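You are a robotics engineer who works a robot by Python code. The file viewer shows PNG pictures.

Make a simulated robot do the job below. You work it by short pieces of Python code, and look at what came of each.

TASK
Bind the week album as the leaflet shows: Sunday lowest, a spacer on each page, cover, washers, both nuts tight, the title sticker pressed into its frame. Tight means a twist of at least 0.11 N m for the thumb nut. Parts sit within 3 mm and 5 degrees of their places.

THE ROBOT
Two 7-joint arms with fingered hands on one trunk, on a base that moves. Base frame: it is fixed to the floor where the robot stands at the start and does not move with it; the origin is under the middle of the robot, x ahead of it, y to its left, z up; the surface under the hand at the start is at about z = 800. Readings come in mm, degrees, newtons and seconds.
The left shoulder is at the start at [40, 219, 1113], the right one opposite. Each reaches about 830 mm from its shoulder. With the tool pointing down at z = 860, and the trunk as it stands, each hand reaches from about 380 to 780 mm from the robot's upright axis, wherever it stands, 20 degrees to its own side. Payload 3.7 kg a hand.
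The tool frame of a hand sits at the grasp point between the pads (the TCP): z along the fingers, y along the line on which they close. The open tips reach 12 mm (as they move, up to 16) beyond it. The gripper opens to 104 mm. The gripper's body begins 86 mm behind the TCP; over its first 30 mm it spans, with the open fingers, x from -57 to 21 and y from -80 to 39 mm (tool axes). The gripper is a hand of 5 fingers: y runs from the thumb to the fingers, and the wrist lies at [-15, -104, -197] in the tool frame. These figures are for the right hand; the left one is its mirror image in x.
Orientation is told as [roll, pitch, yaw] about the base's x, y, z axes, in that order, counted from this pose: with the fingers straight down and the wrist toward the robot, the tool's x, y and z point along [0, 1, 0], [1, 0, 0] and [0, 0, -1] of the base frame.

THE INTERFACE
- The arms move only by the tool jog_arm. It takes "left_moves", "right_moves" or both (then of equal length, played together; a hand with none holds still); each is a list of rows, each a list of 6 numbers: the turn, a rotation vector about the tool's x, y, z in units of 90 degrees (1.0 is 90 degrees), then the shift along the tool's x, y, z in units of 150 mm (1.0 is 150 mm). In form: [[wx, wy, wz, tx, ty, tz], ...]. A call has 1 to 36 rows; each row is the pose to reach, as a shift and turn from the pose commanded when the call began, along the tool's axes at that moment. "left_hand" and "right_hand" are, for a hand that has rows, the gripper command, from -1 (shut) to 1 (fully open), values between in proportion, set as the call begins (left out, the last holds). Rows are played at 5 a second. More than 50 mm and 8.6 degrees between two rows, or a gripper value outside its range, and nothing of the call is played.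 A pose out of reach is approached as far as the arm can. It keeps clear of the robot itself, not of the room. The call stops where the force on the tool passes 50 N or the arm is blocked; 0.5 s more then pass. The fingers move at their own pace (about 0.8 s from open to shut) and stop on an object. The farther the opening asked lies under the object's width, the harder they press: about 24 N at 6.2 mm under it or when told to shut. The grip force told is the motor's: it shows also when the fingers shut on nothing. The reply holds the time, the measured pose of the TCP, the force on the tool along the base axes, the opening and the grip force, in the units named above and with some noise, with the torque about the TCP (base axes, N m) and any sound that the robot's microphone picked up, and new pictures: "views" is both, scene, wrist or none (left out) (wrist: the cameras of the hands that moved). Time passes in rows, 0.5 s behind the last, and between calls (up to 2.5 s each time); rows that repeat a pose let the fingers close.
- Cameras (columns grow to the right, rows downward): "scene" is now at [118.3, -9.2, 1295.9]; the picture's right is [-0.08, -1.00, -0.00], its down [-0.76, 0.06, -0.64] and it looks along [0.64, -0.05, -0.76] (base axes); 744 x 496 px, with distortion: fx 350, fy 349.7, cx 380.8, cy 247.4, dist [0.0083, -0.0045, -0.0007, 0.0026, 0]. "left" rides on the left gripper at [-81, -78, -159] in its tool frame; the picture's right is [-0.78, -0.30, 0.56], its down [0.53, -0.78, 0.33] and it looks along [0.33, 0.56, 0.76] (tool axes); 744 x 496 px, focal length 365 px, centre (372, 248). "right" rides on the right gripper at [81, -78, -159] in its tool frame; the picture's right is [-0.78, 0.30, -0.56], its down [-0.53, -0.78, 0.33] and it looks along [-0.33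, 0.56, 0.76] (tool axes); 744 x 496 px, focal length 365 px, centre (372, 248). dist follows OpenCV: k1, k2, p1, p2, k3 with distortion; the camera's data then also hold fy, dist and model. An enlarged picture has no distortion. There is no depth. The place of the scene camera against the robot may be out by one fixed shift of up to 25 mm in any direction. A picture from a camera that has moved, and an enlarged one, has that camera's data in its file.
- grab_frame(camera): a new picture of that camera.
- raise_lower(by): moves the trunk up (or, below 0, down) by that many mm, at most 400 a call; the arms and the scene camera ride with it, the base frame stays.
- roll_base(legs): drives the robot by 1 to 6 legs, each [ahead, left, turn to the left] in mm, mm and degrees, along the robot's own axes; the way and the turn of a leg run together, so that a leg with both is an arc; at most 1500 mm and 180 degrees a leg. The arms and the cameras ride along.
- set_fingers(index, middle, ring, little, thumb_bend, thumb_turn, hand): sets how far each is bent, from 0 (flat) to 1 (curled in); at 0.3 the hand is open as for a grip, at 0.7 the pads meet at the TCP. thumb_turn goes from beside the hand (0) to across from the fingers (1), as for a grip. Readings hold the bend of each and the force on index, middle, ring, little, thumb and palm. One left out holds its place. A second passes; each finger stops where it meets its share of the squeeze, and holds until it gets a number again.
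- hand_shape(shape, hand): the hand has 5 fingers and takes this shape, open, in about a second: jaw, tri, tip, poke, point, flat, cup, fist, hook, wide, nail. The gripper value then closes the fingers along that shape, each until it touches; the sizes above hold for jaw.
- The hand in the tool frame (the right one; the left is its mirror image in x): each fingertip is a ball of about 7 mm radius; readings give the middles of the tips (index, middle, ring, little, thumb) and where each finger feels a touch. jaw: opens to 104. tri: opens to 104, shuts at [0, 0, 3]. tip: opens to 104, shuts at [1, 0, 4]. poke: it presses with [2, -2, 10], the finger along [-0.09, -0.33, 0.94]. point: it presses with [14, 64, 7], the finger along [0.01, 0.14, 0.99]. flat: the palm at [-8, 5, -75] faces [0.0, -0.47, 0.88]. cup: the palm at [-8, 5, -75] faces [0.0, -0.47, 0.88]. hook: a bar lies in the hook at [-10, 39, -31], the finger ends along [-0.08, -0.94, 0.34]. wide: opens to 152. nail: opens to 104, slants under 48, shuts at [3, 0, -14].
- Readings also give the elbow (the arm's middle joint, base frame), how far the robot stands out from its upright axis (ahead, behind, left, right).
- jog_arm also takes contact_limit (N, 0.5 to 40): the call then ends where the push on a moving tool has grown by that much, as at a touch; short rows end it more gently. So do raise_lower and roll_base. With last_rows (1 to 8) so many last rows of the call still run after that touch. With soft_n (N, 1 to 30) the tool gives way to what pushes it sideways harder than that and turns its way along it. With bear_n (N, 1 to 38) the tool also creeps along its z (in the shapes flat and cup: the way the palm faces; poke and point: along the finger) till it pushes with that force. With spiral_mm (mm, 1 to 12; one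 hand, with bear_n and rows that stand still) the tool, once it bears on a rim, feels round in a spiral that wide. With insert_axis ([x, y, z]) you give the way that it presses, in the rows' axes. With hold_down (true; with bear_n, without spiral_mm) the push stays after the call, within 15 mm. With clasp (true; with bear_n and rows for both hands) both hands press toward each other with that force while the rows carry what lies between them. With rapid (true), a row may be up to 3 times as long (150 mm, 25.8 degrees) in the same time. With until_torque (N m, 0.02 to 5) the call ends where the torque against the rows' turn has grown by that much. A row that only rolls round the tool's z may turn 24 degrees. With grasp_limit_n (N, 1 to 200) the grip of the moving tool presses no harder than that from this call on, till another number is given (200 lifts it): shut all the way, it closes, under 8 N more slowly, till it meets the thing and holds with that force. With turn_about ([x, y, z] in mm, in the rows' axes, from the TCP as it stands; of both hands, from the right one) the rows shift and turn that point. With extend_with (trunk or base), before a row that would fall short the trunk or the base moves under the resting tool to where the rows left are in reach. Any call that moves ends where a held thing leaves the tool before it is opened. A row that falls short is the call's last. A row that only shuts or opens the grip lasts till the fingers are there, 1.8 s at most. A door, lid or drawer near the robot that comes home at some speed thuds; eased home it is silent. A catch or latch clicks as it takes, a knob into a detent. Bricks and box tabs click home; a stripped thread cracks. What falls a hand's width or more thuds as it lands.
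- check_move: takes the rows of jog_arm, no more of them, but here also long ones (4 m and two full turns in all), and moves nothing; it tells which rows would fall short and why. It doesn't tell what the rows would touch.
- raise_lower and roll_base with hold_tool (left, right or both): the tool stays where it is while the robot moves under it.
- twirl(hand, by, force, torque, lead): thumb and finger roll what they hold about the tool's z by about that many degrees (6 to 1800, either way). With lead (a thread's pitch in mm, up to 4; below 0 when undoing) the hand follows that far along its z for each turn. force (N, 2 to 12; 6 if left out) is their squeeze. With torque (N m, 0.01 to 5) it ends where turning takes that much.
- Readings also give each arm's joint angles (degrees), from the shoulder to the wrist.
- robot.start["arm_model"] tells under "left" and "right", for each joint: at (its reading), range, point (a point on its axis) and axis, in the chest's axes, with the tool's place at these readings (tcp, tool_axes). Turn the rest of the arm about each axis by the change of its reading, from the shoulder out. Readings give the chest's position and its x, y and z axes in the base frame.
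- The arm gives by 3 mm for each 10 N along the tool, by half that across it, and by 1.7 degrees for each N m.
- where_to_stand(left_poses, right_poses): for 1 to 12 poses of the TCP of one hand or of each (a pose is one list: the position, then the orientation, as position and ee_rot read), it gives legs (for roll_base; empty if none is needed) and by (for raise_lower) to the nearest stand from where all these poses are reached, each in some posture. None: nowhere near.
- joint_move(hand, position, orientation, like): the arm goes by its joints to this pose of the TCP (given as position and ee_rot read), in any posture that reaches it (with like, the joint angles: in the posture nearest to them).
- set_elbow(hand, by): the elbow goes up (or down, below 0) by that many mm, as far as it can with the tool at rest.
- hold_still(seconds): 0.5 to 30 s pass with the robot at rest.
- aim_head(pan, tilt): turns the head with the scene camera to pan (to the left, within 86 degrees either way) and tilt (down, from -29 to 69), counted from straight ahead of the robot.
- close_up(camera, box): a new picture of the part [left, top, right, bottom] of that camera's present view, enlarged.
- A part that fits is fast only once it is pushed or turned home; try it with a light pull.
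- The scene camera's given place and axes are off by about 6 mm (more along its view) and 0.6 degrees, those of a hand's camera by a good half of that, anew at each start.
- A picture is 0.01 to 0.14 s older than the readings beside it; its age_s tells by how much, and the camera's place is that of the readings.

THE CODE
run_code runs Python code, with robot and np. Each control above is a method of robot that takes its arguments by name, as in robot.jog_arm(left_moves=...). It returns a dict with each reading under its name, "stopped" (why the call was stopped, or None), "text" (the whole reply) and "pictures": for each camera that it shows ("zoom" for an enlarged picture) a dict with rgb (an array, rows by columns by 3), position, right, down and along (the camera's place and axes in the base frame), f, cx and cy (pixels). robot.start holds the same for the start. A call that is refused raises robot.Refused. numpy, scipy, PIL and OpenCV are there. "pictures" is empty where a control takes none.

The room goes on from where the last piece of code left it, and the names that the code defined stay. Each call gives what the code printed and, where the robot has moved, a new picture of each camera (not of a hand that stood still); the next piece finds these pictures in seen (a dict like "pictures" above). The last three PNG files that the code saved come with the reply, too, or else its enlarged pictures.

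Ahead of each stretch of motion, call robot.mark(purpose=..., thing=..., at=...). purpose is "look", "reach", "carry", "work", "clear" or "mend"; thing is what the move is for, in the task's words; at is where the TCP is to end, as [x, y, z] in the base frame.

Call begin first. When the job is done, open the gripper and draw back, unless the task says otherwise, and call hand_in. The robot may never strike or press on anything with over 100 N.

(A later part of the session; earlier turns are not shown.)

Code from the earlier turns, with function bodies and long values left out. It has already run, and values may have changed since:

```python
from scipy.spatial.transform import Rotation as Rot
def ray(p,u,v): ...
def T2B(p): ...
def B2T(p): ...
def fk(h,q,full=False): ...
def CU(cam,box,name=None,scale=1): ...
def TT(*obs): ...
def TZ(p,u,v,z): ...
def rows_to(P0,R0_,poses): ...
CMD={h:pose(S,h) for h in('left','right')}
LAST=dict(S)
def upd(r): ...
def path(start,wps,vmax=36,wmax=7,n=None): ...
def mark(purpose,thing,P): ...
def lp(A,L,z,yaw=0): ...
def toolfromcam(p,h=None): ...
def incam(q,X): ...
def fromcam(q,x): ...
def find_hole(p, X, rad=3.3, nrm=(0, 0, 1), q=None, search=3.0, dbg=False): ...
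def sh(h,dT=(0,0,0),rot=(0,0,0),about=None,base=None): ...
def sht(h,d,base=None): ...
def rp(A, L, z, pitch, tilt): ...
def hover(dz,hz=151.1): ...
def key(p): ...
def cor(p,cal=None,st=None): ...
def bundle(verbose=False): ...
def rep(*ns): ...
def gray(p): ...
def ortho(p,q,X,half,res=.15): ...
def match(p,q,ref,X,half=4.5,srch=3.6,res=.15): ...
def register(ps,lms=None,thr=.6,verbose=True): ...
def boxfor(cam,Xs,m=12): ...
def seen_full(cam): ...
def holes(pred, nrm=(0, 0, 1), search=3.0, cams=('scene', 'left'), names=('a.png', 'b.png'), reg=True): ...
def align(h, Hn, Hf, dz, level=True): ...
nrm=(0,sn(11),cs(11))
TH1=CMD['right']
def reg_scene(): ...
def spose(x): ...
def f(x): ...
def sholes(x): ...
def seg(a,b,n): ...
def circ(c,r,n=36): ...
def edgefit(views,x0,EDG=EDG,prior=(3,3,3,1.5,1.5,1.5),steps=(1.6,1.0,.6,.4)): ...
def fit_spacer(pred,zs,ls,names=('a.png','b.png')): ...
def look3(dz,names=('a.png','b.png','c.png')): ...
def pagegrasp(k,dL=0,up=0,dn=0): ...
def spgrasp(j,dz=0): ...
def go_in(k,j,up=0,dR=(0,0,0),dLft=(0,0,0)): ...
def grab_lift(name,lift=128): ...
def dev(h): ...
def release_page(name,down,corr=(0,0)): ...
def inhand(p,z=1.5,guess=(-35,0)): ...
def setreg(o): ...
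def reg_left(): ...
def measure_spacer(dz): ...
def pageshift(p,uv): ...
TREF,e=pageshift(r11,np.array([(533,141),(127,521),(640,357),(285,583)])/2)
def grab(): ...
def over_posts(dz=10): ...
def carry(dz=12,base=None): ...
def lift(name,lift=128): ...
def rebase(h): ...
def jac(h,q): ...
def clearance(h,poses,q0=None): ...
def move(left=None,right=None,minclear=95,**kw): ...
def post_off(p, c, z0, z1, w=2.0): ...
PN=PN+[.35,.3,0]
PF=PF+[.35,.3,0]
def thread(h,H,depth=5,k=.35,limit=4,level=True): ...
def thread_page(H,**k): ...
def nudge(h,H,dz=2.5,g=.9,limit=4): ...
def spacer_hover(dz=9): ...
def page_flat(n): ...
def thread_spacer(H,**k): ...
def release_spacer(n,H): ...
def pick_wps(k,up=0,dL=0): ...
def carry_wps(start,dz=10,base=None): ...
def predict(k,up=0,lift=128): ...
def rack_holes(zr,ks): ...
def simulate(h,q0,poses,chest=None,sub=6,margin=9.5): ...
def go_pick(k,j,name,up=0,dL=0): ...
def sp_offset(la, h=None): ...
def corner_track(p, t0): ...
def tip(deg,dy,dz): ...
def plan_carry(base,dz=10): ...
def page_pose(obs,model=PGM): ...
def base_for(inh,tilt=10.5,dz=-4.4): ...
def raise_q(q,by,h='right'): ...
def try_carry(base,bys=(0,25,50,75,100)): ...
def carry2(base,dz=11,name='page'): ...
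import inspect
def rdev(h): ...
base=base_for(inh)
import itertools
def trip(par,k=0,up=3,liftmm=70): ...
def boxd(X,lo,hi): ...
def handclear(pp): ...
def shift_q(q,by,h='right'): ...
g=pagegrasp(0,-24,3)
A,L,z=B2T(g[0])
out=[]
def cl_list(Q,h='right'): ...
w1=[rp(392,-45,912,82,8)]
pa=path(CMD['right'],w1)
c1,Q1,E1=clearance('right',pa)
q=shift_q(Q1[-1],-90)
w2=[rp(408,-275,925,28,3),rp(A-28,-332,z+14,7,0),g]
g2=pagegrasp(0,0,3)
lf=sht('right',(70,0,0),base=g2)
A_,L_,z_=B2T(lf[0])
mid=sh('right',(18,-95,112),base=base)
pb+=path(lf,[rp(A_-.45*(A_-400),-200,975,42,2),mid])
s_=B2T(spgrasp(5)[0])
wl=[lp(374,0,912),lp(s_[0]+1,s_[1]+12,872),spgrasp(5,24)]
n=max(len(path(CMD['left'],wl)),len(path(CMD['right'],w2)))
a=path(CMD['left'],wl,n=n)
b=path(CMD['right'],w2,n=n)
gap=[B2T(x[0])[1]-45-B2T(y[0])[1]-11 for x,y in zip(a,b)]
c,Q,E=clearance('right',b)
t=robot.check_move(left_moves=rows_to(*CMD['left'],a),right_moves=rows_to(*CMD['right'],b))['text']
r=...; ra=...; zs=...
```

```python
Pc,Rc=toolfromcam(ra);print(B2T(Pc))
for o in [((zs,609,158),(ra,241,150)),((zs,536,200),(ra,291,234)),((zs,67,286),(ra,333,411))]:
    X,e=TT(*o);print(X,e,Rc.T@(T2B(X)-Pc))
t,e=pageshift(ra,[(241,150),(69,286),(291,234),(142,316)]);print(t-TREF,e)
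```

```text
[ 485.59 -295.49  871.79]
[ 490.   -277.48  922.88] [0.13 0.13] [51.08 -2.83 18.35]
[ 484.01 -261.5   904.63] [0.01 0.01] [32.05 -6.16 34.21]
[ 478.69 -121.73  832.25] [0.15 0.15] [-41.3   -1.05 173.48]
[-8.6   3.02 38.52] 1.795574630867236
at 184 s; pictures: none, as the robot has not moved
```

```python
tR=sht('right',(-2.5,-1,24));tL=sh('left',(-.7,.7,-.5),base=spgrasp(5))
r=move(left=[tL],right=[tR],vmax=9,contact_limit=3,views='both',minclear=90)
ra=CU('right',[180,220,440,400],'a.png');la=CU('left',[320,225,560,405],'b.png');zs=CU('scene',[485,200,665,320],'c.png')
print(sp_offset(la),dev('right'),dev('left'))
Pc,Rc=toolfromcam(ra);print(Rc.T@(T2B([490,-277.5,922.9])-Pc))
```

```text
t 185.7 stopped None chest [1.2, -2.8, 1108.5]
left T [ 358.99 -184.42  821.8 ] err [ 0.59 -0.62  1.4 ] [-0.4 -0.1 -0.3] F [0.56 0.65 0.1 ] M [-0.01 -0.01 -0.04] gap 23.5 gf 0.0 [0.0, 0.0, 0.1, 0.1, 0.1, 0.0]
   q [75.1, -12.6, -91.5, 79.0, 84.3, -52.4, -15.1] elb [ 297.  205. 1030.] tips [[0.2, 20.1, 3.7], [8.5, -4.5, -48.3], [25.0, -7.2, -54.9], [36.1, -8.0, -62.1], [-0.2, -19.1, 3.3]]
right T [ 485.48 -270.1   867.3 ] err [4.16 3.1  2.25] [ 0.3  -0.1   0.06] F [-0.37 -1.02  0.8 ] M [0.02 0.01 0.01] gap 10.2 gf 0.0 [0.0, 0.0, 0.0, 0.0, 0.0, 0.1]
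   q [-9.8, 29.9, 35.3, 90.5, -67.8, 70.9, -162.5] elb [ 104. -371.  843.] tips [[8.8, 11.2, 3.8], [-9.1, 11.7, 3.6], [-24.7, -7.6, -55.8], [-35.6, -8.1, -62.1], [0.1, -11.7, 2.2]]
(array([ 2.34, -1.83]), np.float64(1.5552591103524946), np.float32(8.42288)) [0.46 3.7  2.15] [-2.91 -1.92  2.3 ]
[54.13 -1.34 -7.22]
at 186 s; pictures: scene, right, left, a.png, b.png, c.png
```

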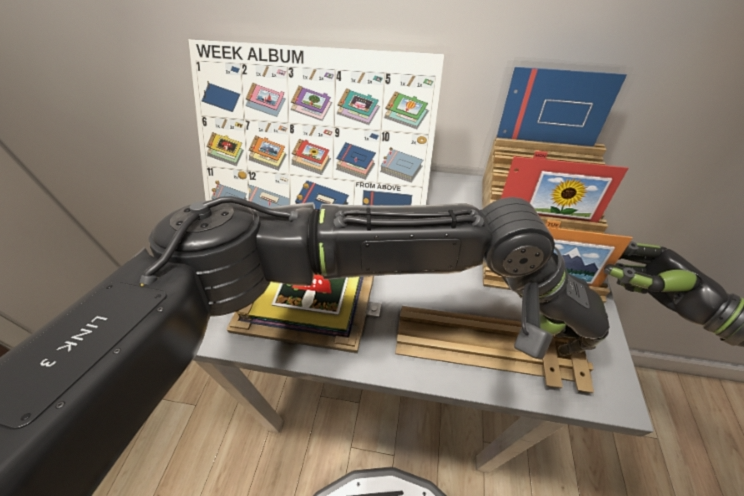

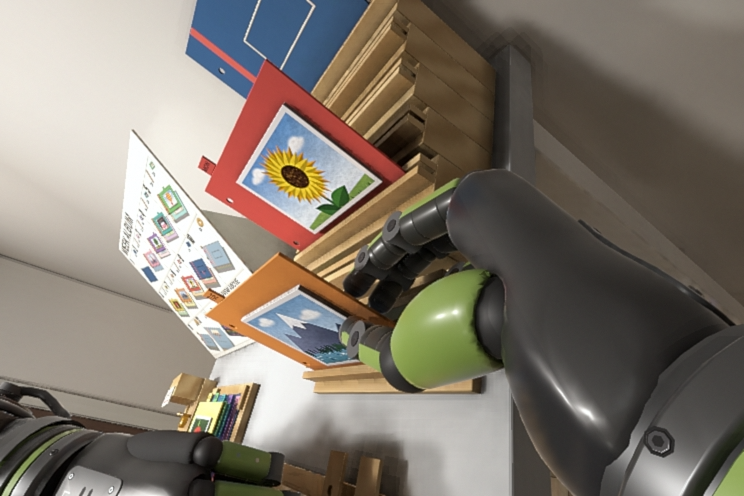

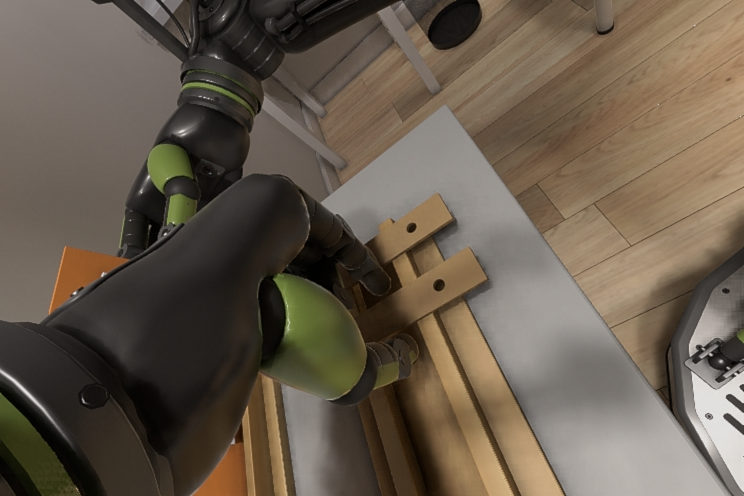

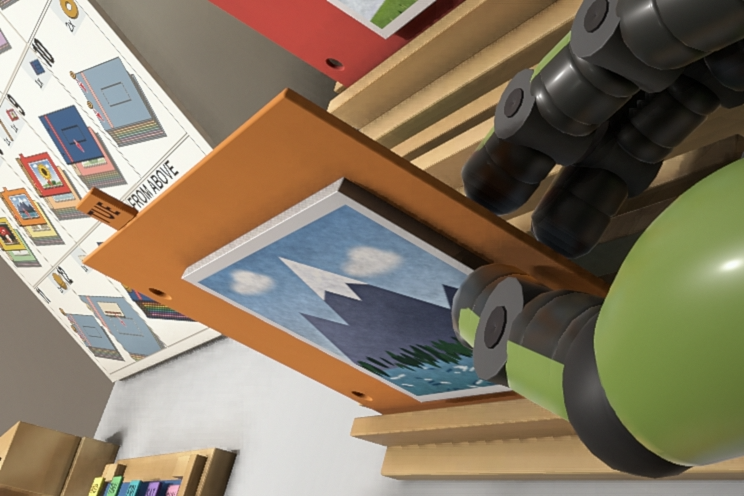

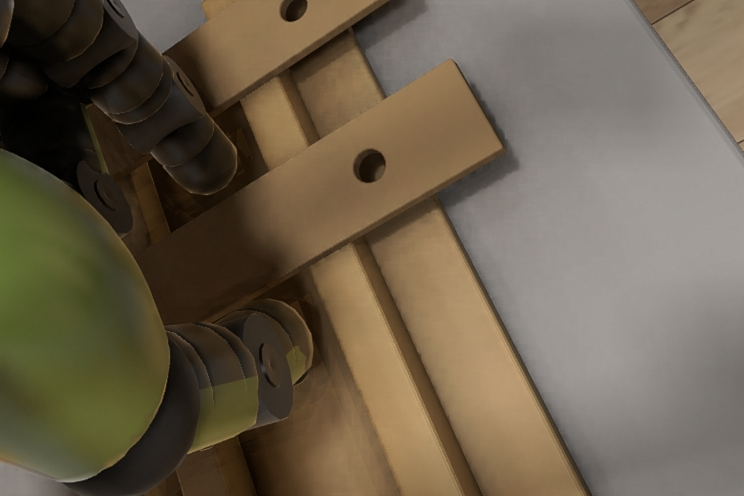

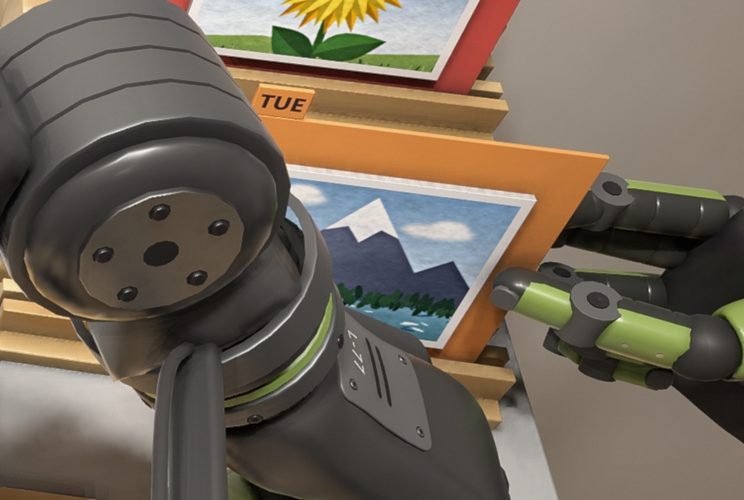

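```python
t=sh('left',(1.5,1.4,0))
r=move(left=[t]*3,right=[CMD['right']]*3,raw=True,lg=0,rg=0,minclear=90)
w=r['left_fingertips'][0][1]-r['left_fingertips'][4][1]
ok=r['right_finger_gap']<6 and 27<w<34 and r['right_finger forces'][4]>5 and r['left_finger forces'][4]>3
print(ok,w)
if ok:
    r=lift('Tuesday page',85);print(r['stopped'],B2T(r['right_position']),B2T(r['right_elbow']),r['right_finger forces'],r['left_finger forces'])
    zs=CU('scene',[480,120,700,267],'a.png');ra=CU('right',[180,220,440,400],'b.png')
```

```text
t 186.7 stopped None chest [1.1, -2.5, 1108.5]
left T [ 360.65 -182.78  821.6 ] err [ 0.75 -0.38  1.2 ] [-0.4 -0.1 -0.1] F [ 0.17 -0.68  0.4 ] M [-0.02  0.05 -0.05] gap 15.8 gf 8.1 [7.2, 0.1, 0.1, 0.0, 7.3, 0.0]
   q [75.0, -12.4, -91.4, 78.9, 84.5, -52.4, -15.5] elb [ 298.  205. 1029.] tips [[-1.0, 14.4, 3.8], [9.3, -3.2, -51.6], [25.2, -7.4, -59.0], [35.3, -8.4, -64.8], [-0.5, -15.9, 2.6]]
right T [ 485.27 -269.64  867.6 ] err [3.94 3.56 2.55] [ 0.3  -0.1   0.16] F [-1.03  2.53  1.1 ] M [-0.02  0.03  0.04] gap 0.2 gf 15.9 [6.5, 6.3, 0.0, 0.0, 13.9, 0.0]
   q [-9.8, 29.9, 35.3, 90.5, -67.8, 70.9, -162.5] elb [ 104. -371.  843.] tips [[8.5, 5.1, 2.7], [-8.3, 4.8, 3.3], [-24.9, -6.9, -57.3], [-35.9, -8.1, -64.9], [0.2, -7.9, 1.2]]
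  >> left_touch: [[-1.1, 8.9, 3.6], -, -, -, [0.1, -10.4, 4.4]]
  >> right_touch: [[7.7, 0.9, 2.4], [-8.7, -0.3, 3.8], -, -, [0.4, -2.4, 1.9]]
True 30.3
STOP: stopped in row 4 (left hand): the held thing left the tool; the commanded pose is now the measured one
stopped in row 4 (left hand): the held thing left the tool; the commanded pose is now the measured one [ 487.09 -272.9   880.1 ] [ 102.48 -378.19  842.4 ] [6.4, 7.7, 0.0, 0.0, 14.1, 0.1] [0.0, 0.0, 0.0, 0.0, 0.0, 0.0]
at 188 s; pictures: scene, right, left, a.png, b.png
```

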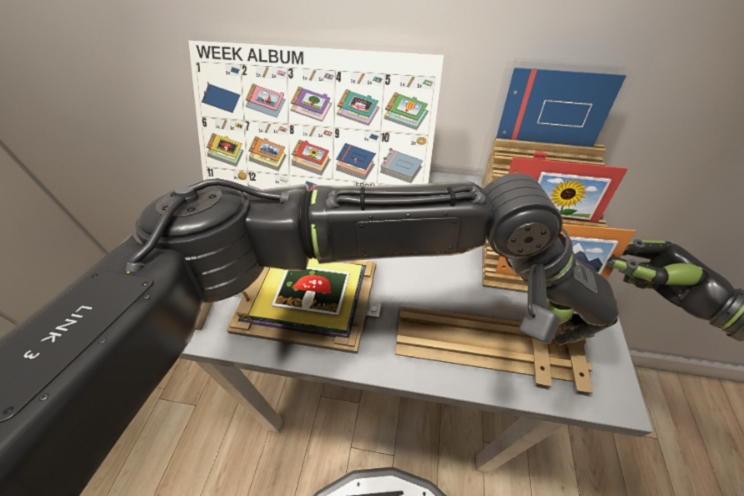

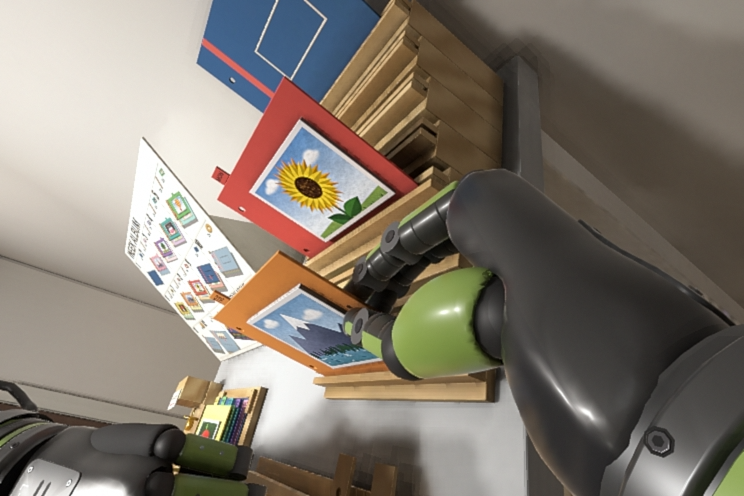

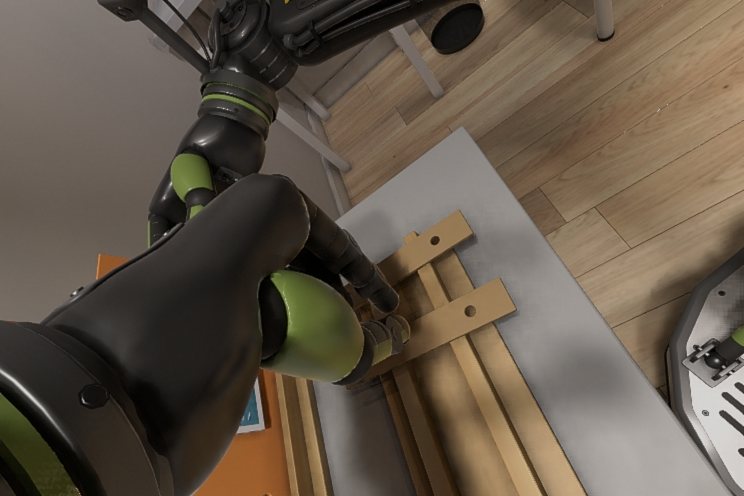

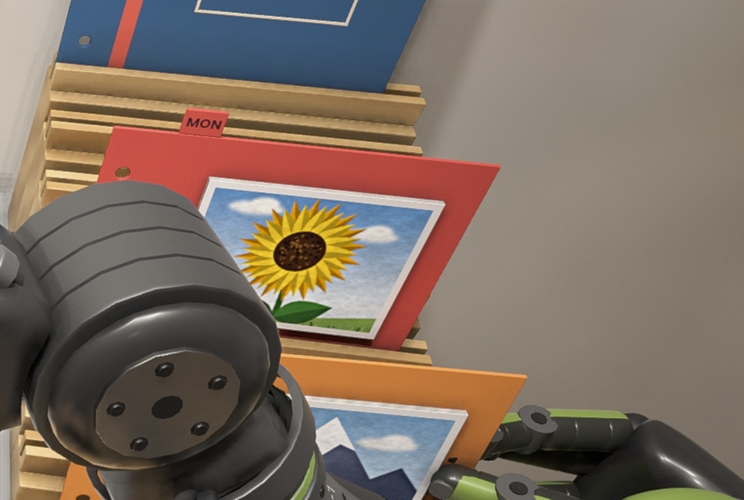

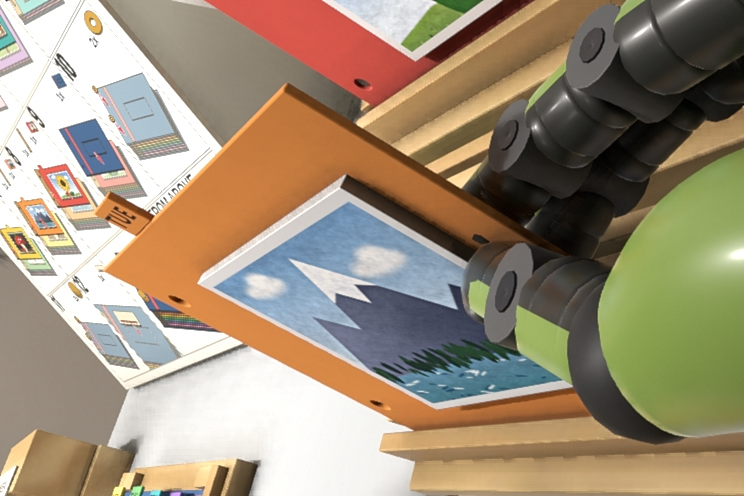

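```python
la=CU('left',[320,225,560,405],'b.png');zs=CU('scene',[505,320,625,400],'c.png')
print(B2T(LAST['left_position']),B2T(CMD['left'][0]),LAST['left_fingertips'])
```

```text
[ 361.49 -180.73  851.4 ] [ 357.99 -182.03  852.3 ] [[-0.7, 8.3, 4.3], [8.0, -3.8, -47.9], [24.9, -7.4, -55.0], [35.7, -8.5, -61.6], [-0.7, -8.5, 2.8]]
at 188 s; pictures: b.png, c.png
```

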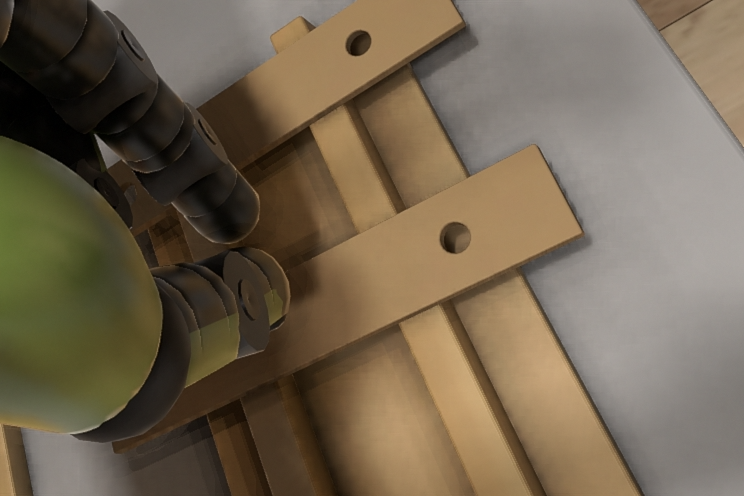

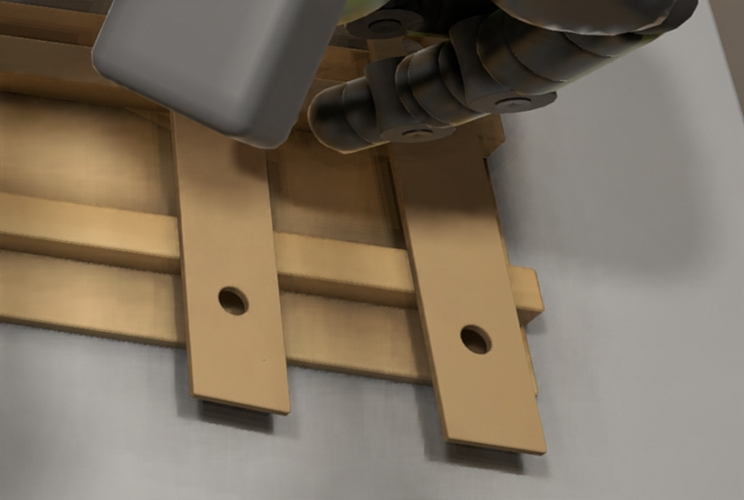

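```python
Pc,Rc=toolfromcam(la);zt=B2T(Pc)[2]-821.3+1.5;print(B2T(Pc),zt)
def intool(p,u,v,z):
    P_,R_=toolfromcam(p);o,d=ray(dict(p),u,v);o=R_.T@(o-P_);d=R_.T@d;return (o+d*(z-o[2])/d[2])[:2]
a_,b_,c_,h_=[intool(la,*uv,zt) for uv in[(582,232),(112,445),(536,145),(455,238)]]
print(a_,b_,c_,h_,np.linalg.norm(b_-a_),np.degrees(np.arctan2(*(b_-a_)[::-1])))
e1,e2=intool(la,460,27,zt),intool(la,215,176,zt);print('other spacer',np.degrees(np.arctan2(*(e2-e1)[::-1])),intool(la,358,42,zt))
print(TT((zs,233,301),(la,455,238)),TT((zs,476,339),(la,358,42)))
print(TZ(zs,192,394,819),TZ(zs,172,115,819),TZ(zs,446,436,819),TZ(zs,389,150,819))
```

```text
[ 359.79 -180.48  852.02] 32.22039970761739
[-59.29 -20.7 ] [ 53.11 -13.7 ] [-60.21  -1.83] [-37.78 -10.18] 112.61270694786643 3.56450364234805
other spacer 1.1631882543419625 [-38.41  39.77]
(array([ 327.74, -172.77,  817.28]), array([0.21, 0.21])) (array([ 326.21, -222.43,  820.28]), array([0.31, 0.31]))
[ 304.9  -160.58  819.  ] [ 369.82 -163.65  819.  ] [ 304.25 -212.4   819.  ] [ 368.71 -211.81  819.  ]
at 188 s; pictures: none, as the robot has not moved
```

```python
t=sh('left',(1.4,8.7,-31.8),(0,0,-2.7));mark('mend','spacer',t[0])
r=move(left=[sh('left',(1.4,8.7,-6),(0,0,-2.7)),t],lg=25,vmax=10,contact_limit=3,views='wrist')
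la=CU('left',[320,225,560,405],'b.png');print(sp_offset(la),dev('left'))
```

```text
t 189.7 stopped None chest [0.3, -2.8, 1110.6]
left T [ 362.28 -173.02  820.8 ] err [2.9  0.31 0.3 ] [-0.06 -0.32 -0.22] F [ 0.09 -0.39 -0.6 ] M [ 0.05  0.01 -0.01] gap 24.2 gf 0.0 [0.1, 0.0, 0.1, 0.0, 0.1, 0.0]
   q [74.3, -11.2, -90.6, 78.8, 86.6, -53.7, -20.7] elb [ 295.  214. 1026.] tips [[-0.1, 19.8, 3.7], [7.9, -3.9, -47.3], [24.9, -7.4, -55.0], [35.7, -8.5, -61.6], [-0.7, -20.9, 3.0]]
  >> right_touch: [[8.5, 0.4, 3.9], [-7.6, -0.2, 3.2], -, -, [0.8, -2.2, 1.9]]
(array([ 0.28, -0.56]), np.float64(0.5264626188545662), np.float32(8.786148)) [-0.6  -0.99  1.2 ]
at 190 s; pictures: scene, left, b.png
```

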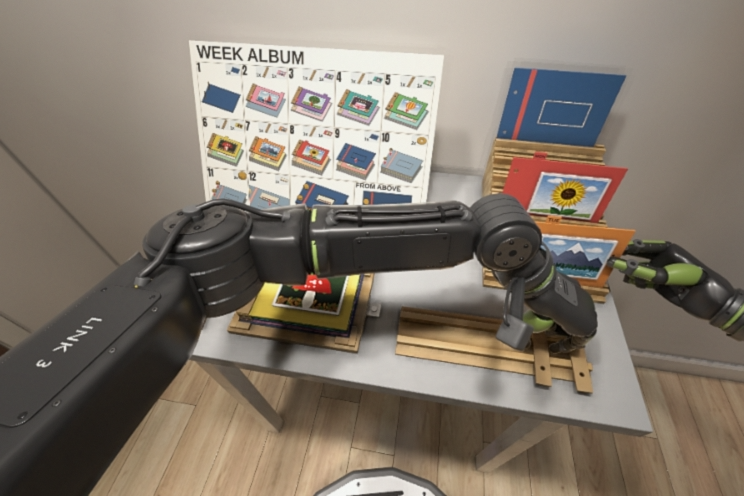

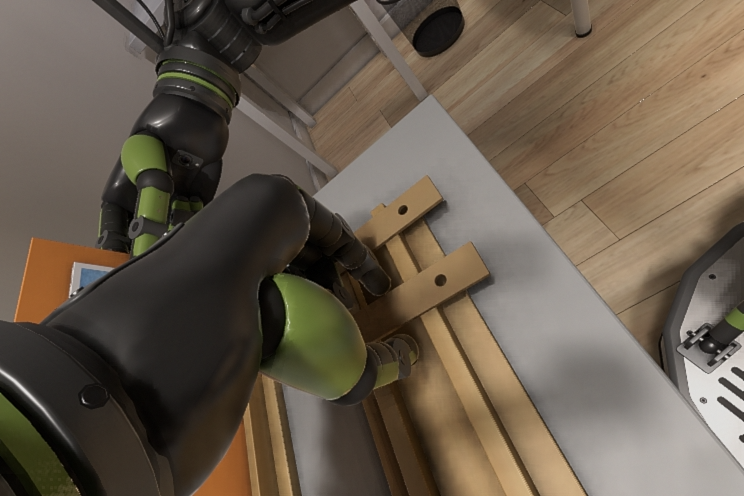

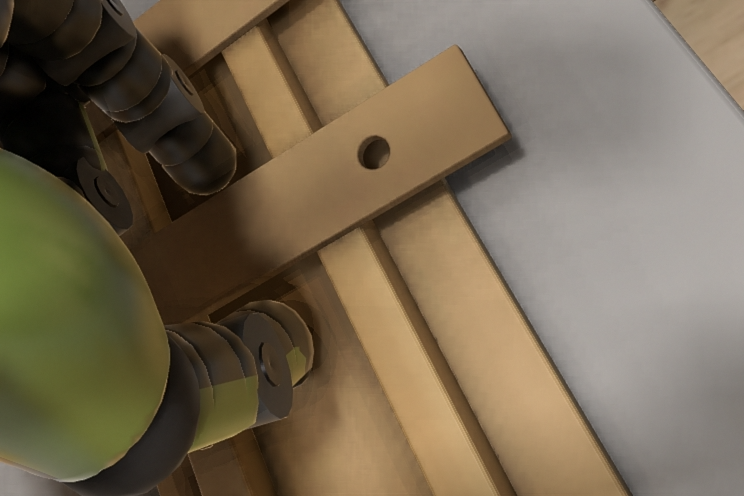

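```python
r=move(left=[CMD['left']]*3,raw=True,lg=0)
w=r['left_fingertips'][0][1]-r['left_fingertips'][4][1];print(w,r['left_touch'])
```

```text
t 191.4 stopped None chest [0.3, -2.8, 1110.6]
left T [ 362.36 -172.9   821.  ] err [2.97 0.43 0.5 ] [-0.06 -0.32 -0.22] F [-1.21  0.32  0.  ] M [-0.01  0.03 -0.02] gap 16.3 gf 7.9 [7.0, 0.1, 0.1, 0.0, 7.0, 0.1]
   q [74.3, -11.1, -90.6, 78.8, 86.6, -53.7, -20.6] elb [ 295.  214. 1026.] tips [[-0.8, 15.3, 4.0], [8.8, -3.8, -55.7], [24.8, -7.0, -63.3], [36.7, -7.0, -68.8], [-0.2, -16.2, 2.5]]
  >> left_touch: [[-0.9, 11.1, 3.6], -, -, -, [-0.3, -9.0, 2.4]]
  >> right_touch: [[8.2, 0.3, 3.1], [-8.3, -0.4, 2.8], -, -, [-0.1, -2.2, 1.4]]
31.5 [[-0.9, 11.1, 3.6], None, None, None, [-0.3, -9.0, 2.4]]
at 191 s; pictures: scene, left
```

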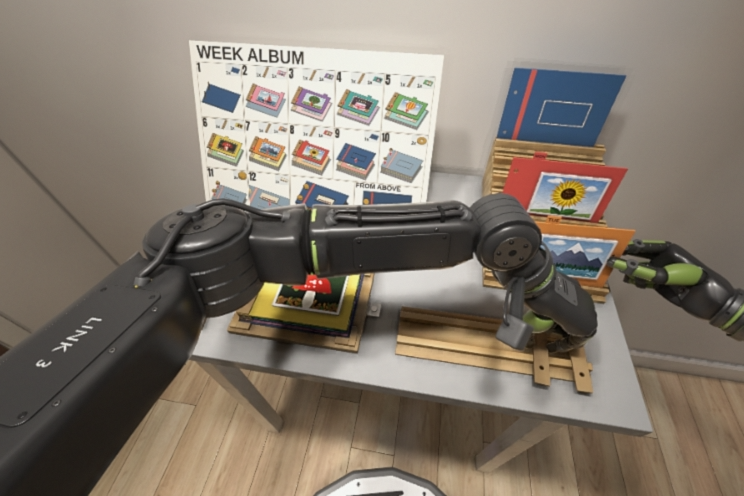

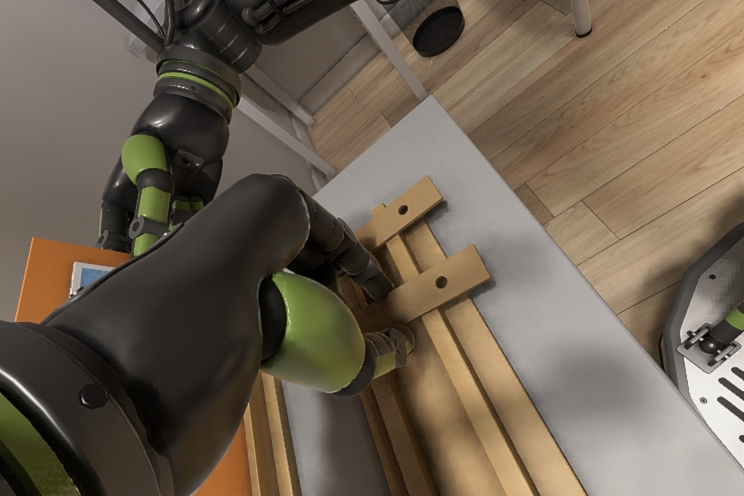

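```python
r=lift('Tuesday page',72);print(r['stopped'],B2T(r['right_position']),B2T(r['right_elbow']),r['right_finger forces'],r['left_finger forces'])
zs=CU('scene',[480,120,700,267],'a.png');ra=CU('right',[180,220,440,400],'b.png')
```

```text
None [ 497.84 -272.24  951.5 ] [ 117.1  -404.37  863.8 ] [6.7, 7.0, 0.0, 0.1, 13.5, 0.1] [7.5, 0.0, 0.0, 0.0, 7.5, 0.1]
at 194 s; pictures: scene, right, left, a.png, b.png
```

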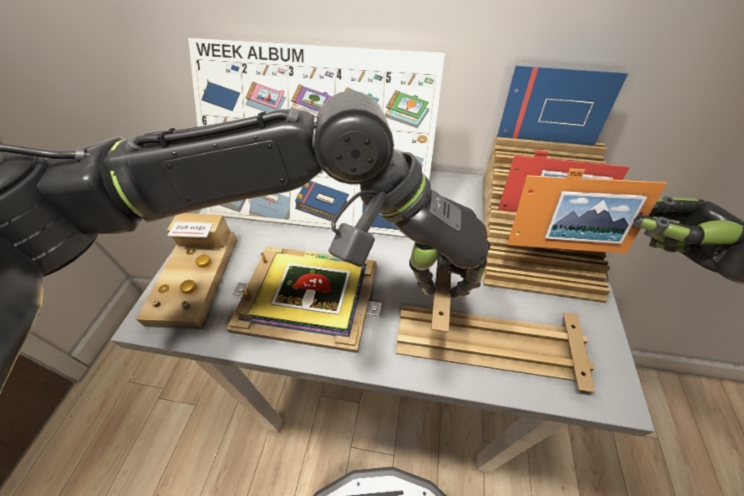

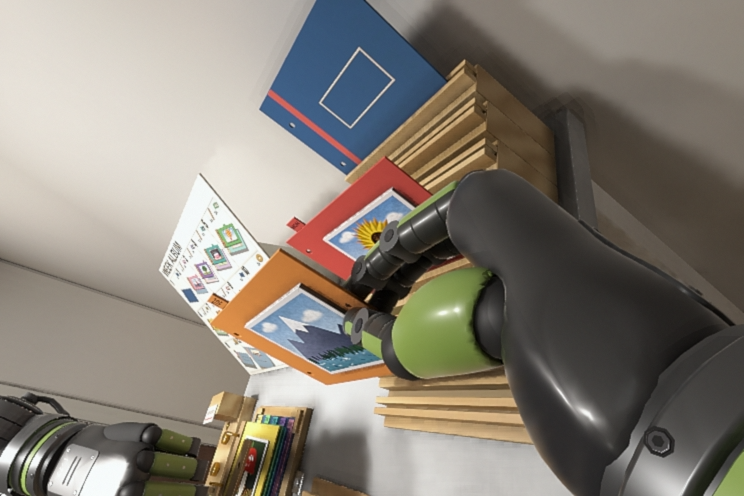

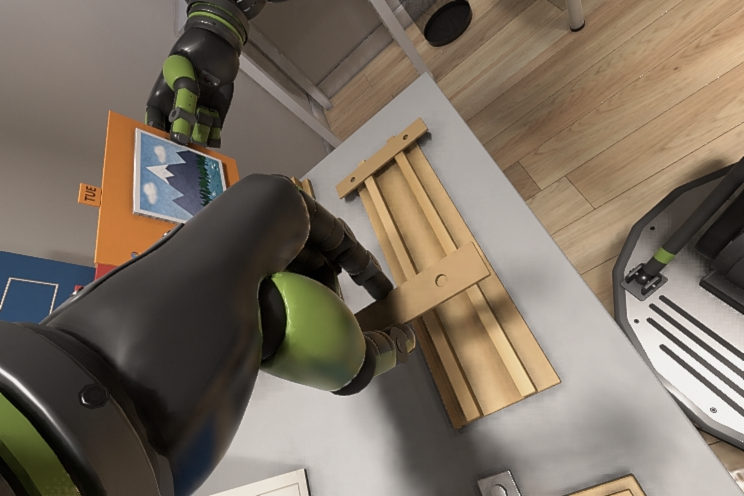

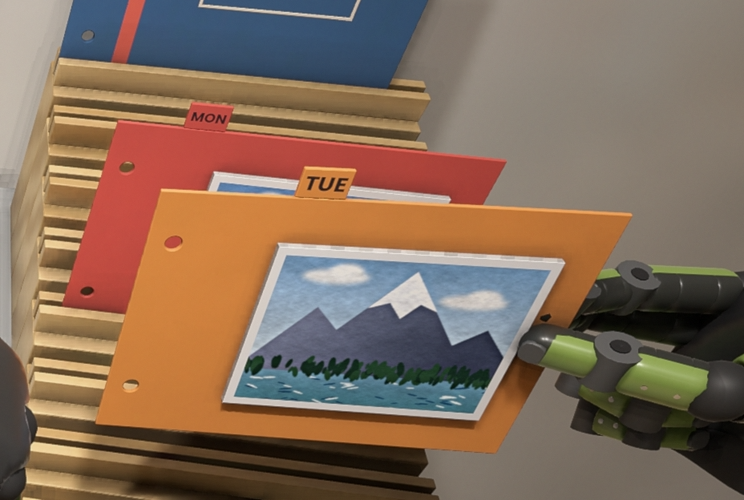

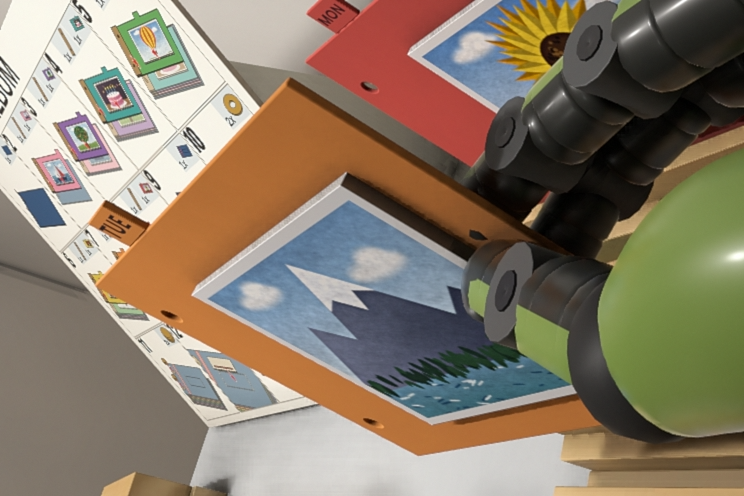

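```python
obs=[(zs,'TL',161,190),(zs,'TR',632,215),(zs,'BR',497,452),(zs,'BL',96,424),(zs,'hf',173,243),(zs,'hn',131,386),
     (ra,'TR',288,82),(ra,'TL',97,286),(ra,'BL',418,455),(ra,'hf',172,316),(ra,'hn',373,423)]
inh=page_pose(obs);print(inh[0],np.degrees(Rot.from_matrix(inh[1]).as_rotvec()))
base=base_for(inh);print(B2T(base[0]),B2T(TH1[0]),B2T(np.degrees(Rot.from_matrix(base[1]@TH1[1].T).as_rotvec())))
A,L,z=B2T(CMD['right'][0]);mid=sh('right',(18,-95,112),base=base)
for zz in (975,1015):
    b=path(CMD['right'],[rp(A-.45*(A-400),-200,zz,42,2),mid]);c,Q,E=clearance('right',b);print(zz,c,Q[-1].round(),E[-1].round(),Q[:,1].max())
```

```text
res 2.6 [-7.65 -0.48 -6.89  1.33  2.16  2.44  0.24  1.45 -1.02]
[ -7.83  -6.3  148.7 ] [91.31 -0.22  3.62]
[387.8  110.55 882.52] [386.05 109.15 882.63] [-1.89 -2.1  -0.23]
975 165.75341879073252 [ 49.  51. -34. 130. -92.  81.  -9.] [ 311. -395.  981.] 80.89212875424948
1015 168.38599043266004 [-37. 130.  33. 130. -52.  23. -31.] [ 282. -402. 1264.] 129.67887057440143
at 194 s; pictures: none, as the robot has not moved
```

```python
for AA,zz,pp_,mz in itertools.product((455,480),(950,965),(42,30),(112,95)):
    mid=sh('right',(18,-95,mz),base=base)
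    b=path(CMD['right'],[rp(AA,-200,zz,pp_,2),mid]);c,Q,E=clearance('right',b);print(AA,zz,pp_,mz,round(c),Q[-1].round(),E[-1].round(),Q[:,1].max().round())
```

```text
455 950 42 112 164 [ 47.  49. -31. 130. -93.  84.  -9.] [ 311. -388.  970.] 72.0
455 950 42 95 164 [ 44.  48. -30. 131. -96.  83. -11.] [ 303. -390.  959.] 71.0
455 950 30 112 163 [ 45.  45. -27. 130. -95.  88.  -9.] [ 311. -376.  955.] 62.0
455 950 30 95 157 [ 41.  45. -26. 131. -97.  87. -11.] [ 302. -378.  944.] 61.0
455 965 42 112 165 [ 48.  50. -33. 130. -93.  82.  -9.] [ 311. -393.  977.] 78.0
455 965 42 95 165 [ 45.  50. -32. 131. -95.  81. -11.] [ 303. -394.  966.] 76.0
455 965 30 112 164 [ 46.  47. -29. 130. -94.  85.  -9.] [ 311. -384.  965.] 68.0
455 965 30 95 164 [ 42.  47. -29. 131. -96.  84. -11.] [ 302. -385.  953.] 66.0
480 950 42 112 164 [ 47.  48. -30. 130. -94.  85.  -9.] [ 311. -385.  966.] 68.0
480 950 42 95 164 [ 43.  48. -29. 131. -96.  84. -11.] [ 303. -387.  956.] 67.0
480 950 30 112 161 [ 44.  45. -27. 130. -95.  88.  -9.] [ 311. -375.  954.] 61.0
480 950 30 95 156 [ 41.  45. -26. 131. -97.  87. -11.] [ 301. -377.  943.] 61.0
480 965 42 112 164 [ 48.  49. -31. 130. -93.  83.  -9.] [ 311. -389.  972.] 71.0
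480 965 42 95 164 [ 44.  49. -31. 131. -96.  82. -11.] [ 303. -391.  962.] 70.0
480 965 30 112 162 [ 46.  47. -29. 130. -94.  86.  -9.] [ 311. -382.  962.] 66.0
480 965 30 95 162 [ 42.  47. -28. 131. -97.  85. -11.] [ 302. -383.  950.] 65.0
at 194 s; pictures: none, as the robot has not moved
```

```python
src=inspect.getsource(carry2).replace("def carry2(base,dz=11,name='page'):","def carry3(base,dz=11,name='page',via=None):").replace("wr=[rp(A-.45*(A-400),-200,max(z-5,1015),42,2),mid]","wr=[via or rp(A-.45*(A-400),-200,max(z-5,1015),42,2),mid]").replace("assert np.abs(np.diff(Q,axis=0)).max()<20","assert np.abs(np.diff(Q,axis=0)).max()<20 and Q[:,1].max()<80")
exec(src)
H=carry3(base,dz=12,name='Tuesday page',via=rp(468,-200,960,36,2))
```

```text
gap [ 45.  57.  71.  83.  94. 104. 112. 118. 122. 125. 126. 125. 123. 122.]
clear 163 [ 47.  48. -30. 130. -94.  84.  -9.] [ 311. -386.  968.]
every row is in reach
None [45.2, 48.1, -29.5, 130.5, -94.4, 84.3, -9.8] [ 310.71 -386.2   974.6 ]
elbow by 30 clear 123 [  40.   38.  -56.  124. -121.   67.   -6.] [ 307. -337.  923.]
t 201.0 stopped None chest [2.4, 0.7, 1110.4]
right T [395.17 111.77 900.5 ] err [7.37 1.22 1.58] [-0.09  0.11 -0.28] F [-0.63 -0.36  0.3 ] M [-0.03  0.03  0.  ] gap 0.1 gf 15.9 [7.0, 6.8, 0.0, 0.0, 13.8, 0.0]
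   q [45.9, 37.1, -53.9, 125.4, -116.7, 71.8, -3.3] elb [ 322. -329.  937.] tips [[9.9, 4.9, 4.0], [-7.9, 5.8, 2.8], [-25.6, -3.8, -66.3], [-36.7, -4.7, -69.9], [1.2, -7.0, 2.5]]
  >> left_touch: [[-0.5, 11.1, 3.3], -, -, -, [-0.8, -8.9, 3.3]]
  >> right_touch: [[9.9, 1.1, 3.8], [-8.1, 0.1, 3.2], -, -, [0.8, -2.6, 2.7]]
scene reg [ 0.01  0.06 -0.02 -0.01  0.    0.  ] {'c1': 0.2, 'c2': 0.1, 'c3': 0.1, 'jNL': 0.5}
left reg [ 0.18 -1.66 -0.11 -0.17 -0.05  0.04] {'screwL': 0.1, 'plNL': 0.1, 'plFL': 0.1, 'c1': 8.6, 'c2': 0.5, 'c3': 0.3, 'jNL': 0.3, 'pegR': 0.3, 'nn': 0.1, 'nf': 0.1, 'stNR': 0.1}
hole [360.76 258.97 869.2 ] [0.1 0.1]
hole [430.81 256.98 870.18] [0.17 0.17]
[[5.08 1.82 6.74]
 [5.1  0.23 7.71]] [3.67 1.82 1.48]
at 201 s; pictures: scene, right, left, a.png, b.png
```

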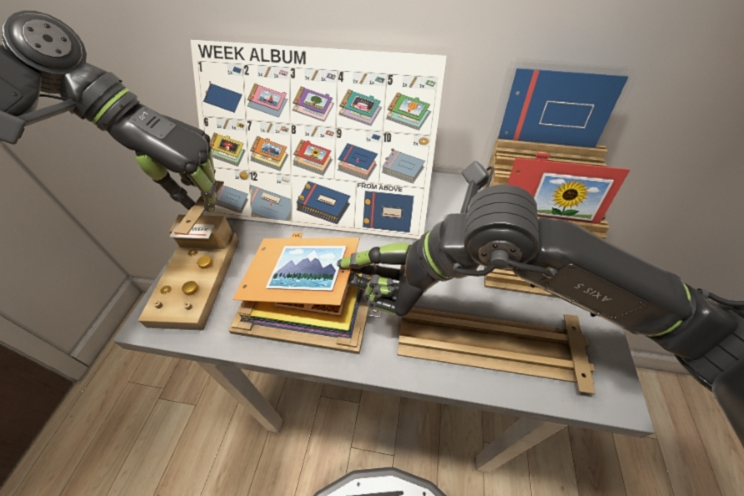

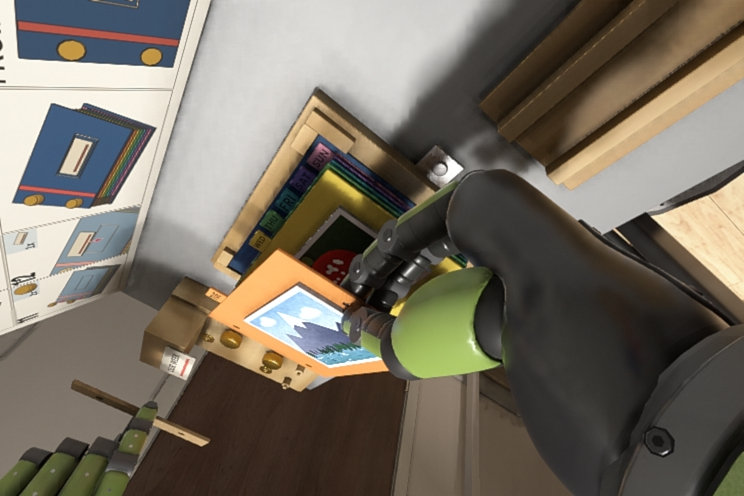

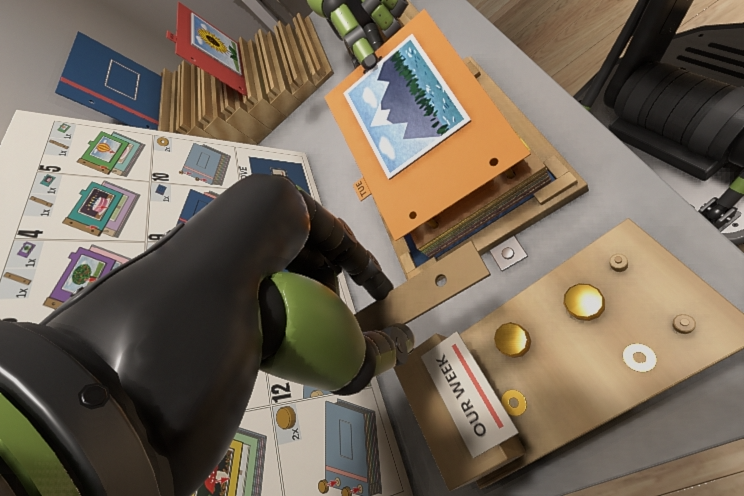

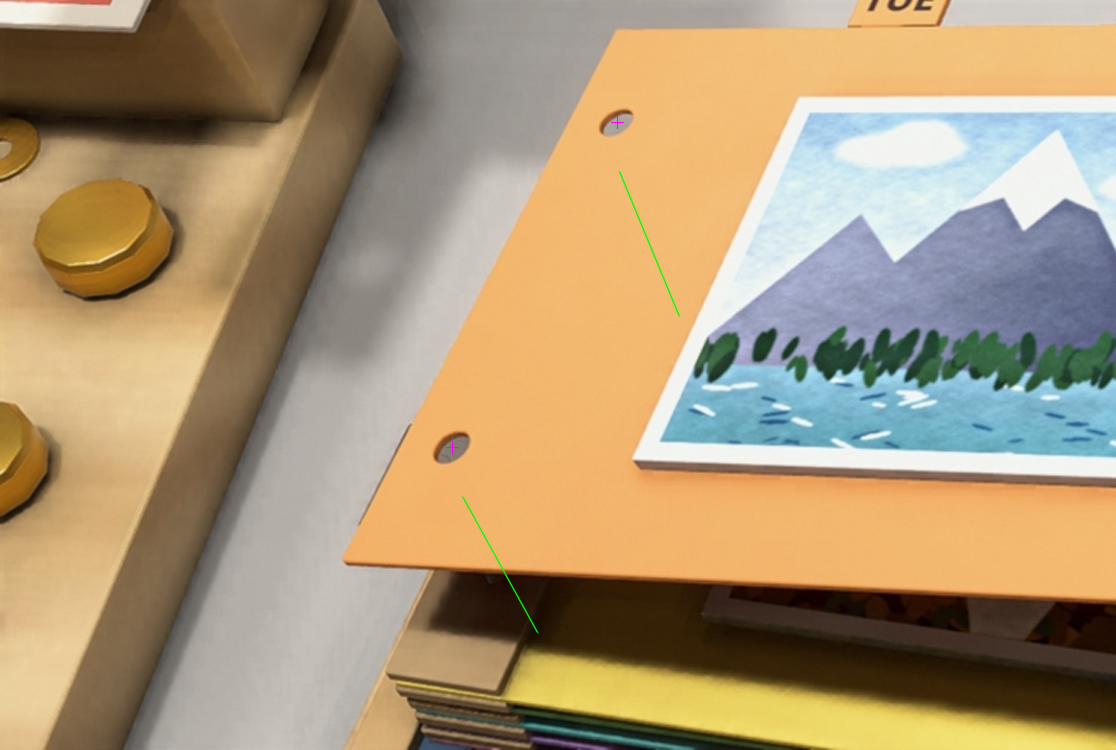

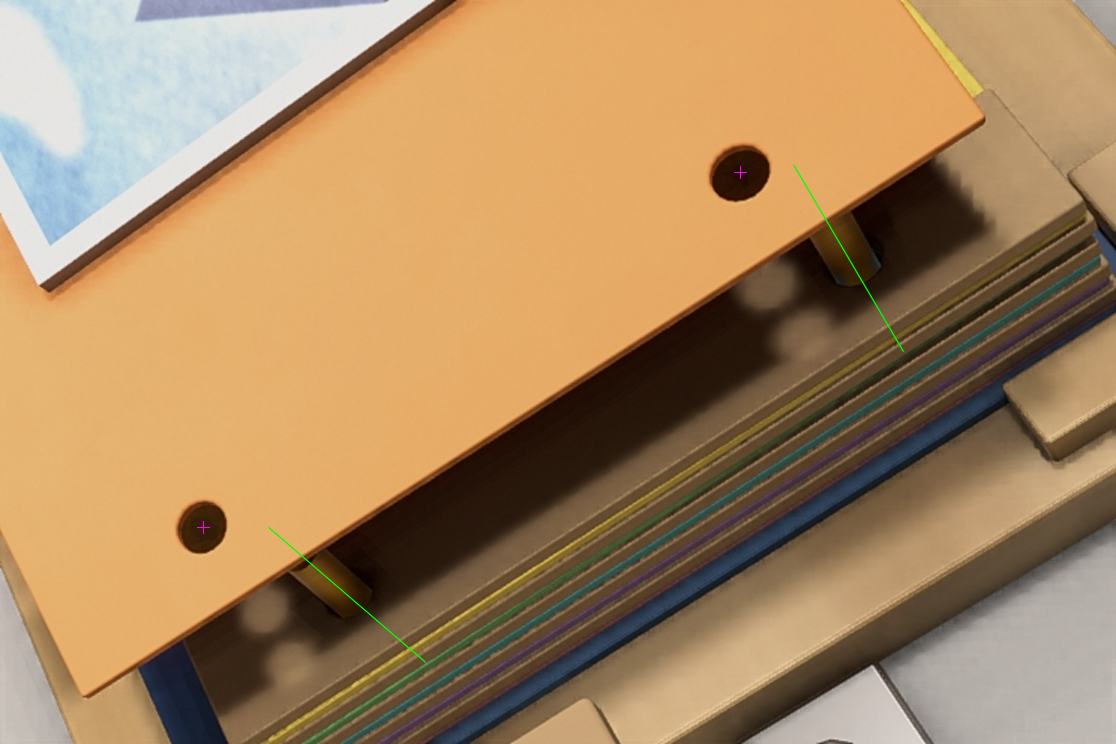

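```python
Hd=H-.3*dev('right')
r=move(right=[align('right',Hd[0],Hd[1],4.2)],quiet=True,contact_limit=4,vmax=5);print(r['stopped'])
H,P=holes([PN+[0,0,4],PF+[0,0,4]],nrm,search=5);print(H-[PN,PF],dev('right'))
```

```text
shift [-3.99 -0.48 -2.58] yaw 1.3 pitch 0.8 len 70.08
None
scene reg [ 0.    0.09 -0.03 -0.01 -0.   -0.  ] {'c1': 0.2, 'c2': 0.1, 'c3': 0.1, 'jNL': 0.1}
left reg [ 0.26 -1.49 -0.18 -0.15 -0.05  0.01] {'screwL': 0.0, 'plNL': 0.0, 'plFL': 0.1, 'c2': 0.3, 'c3': 0.3, 'jNL': 0.7, 'pegR': 0.2, 'nn': 0.1, 'nf': 0.0, 'stNR': 0.1}
hole [355.61 257.34 865.75] [0.01 0.01]
hole [425.74 256.87 865.24] [0.08 0.08]
[[-0.08  0.18  3.28]
 [ 0.03  0.12  2.77]] [ 2.33  0.91 -0.44]
at 202 s; pictures: scene, right, a.png, b.png
```

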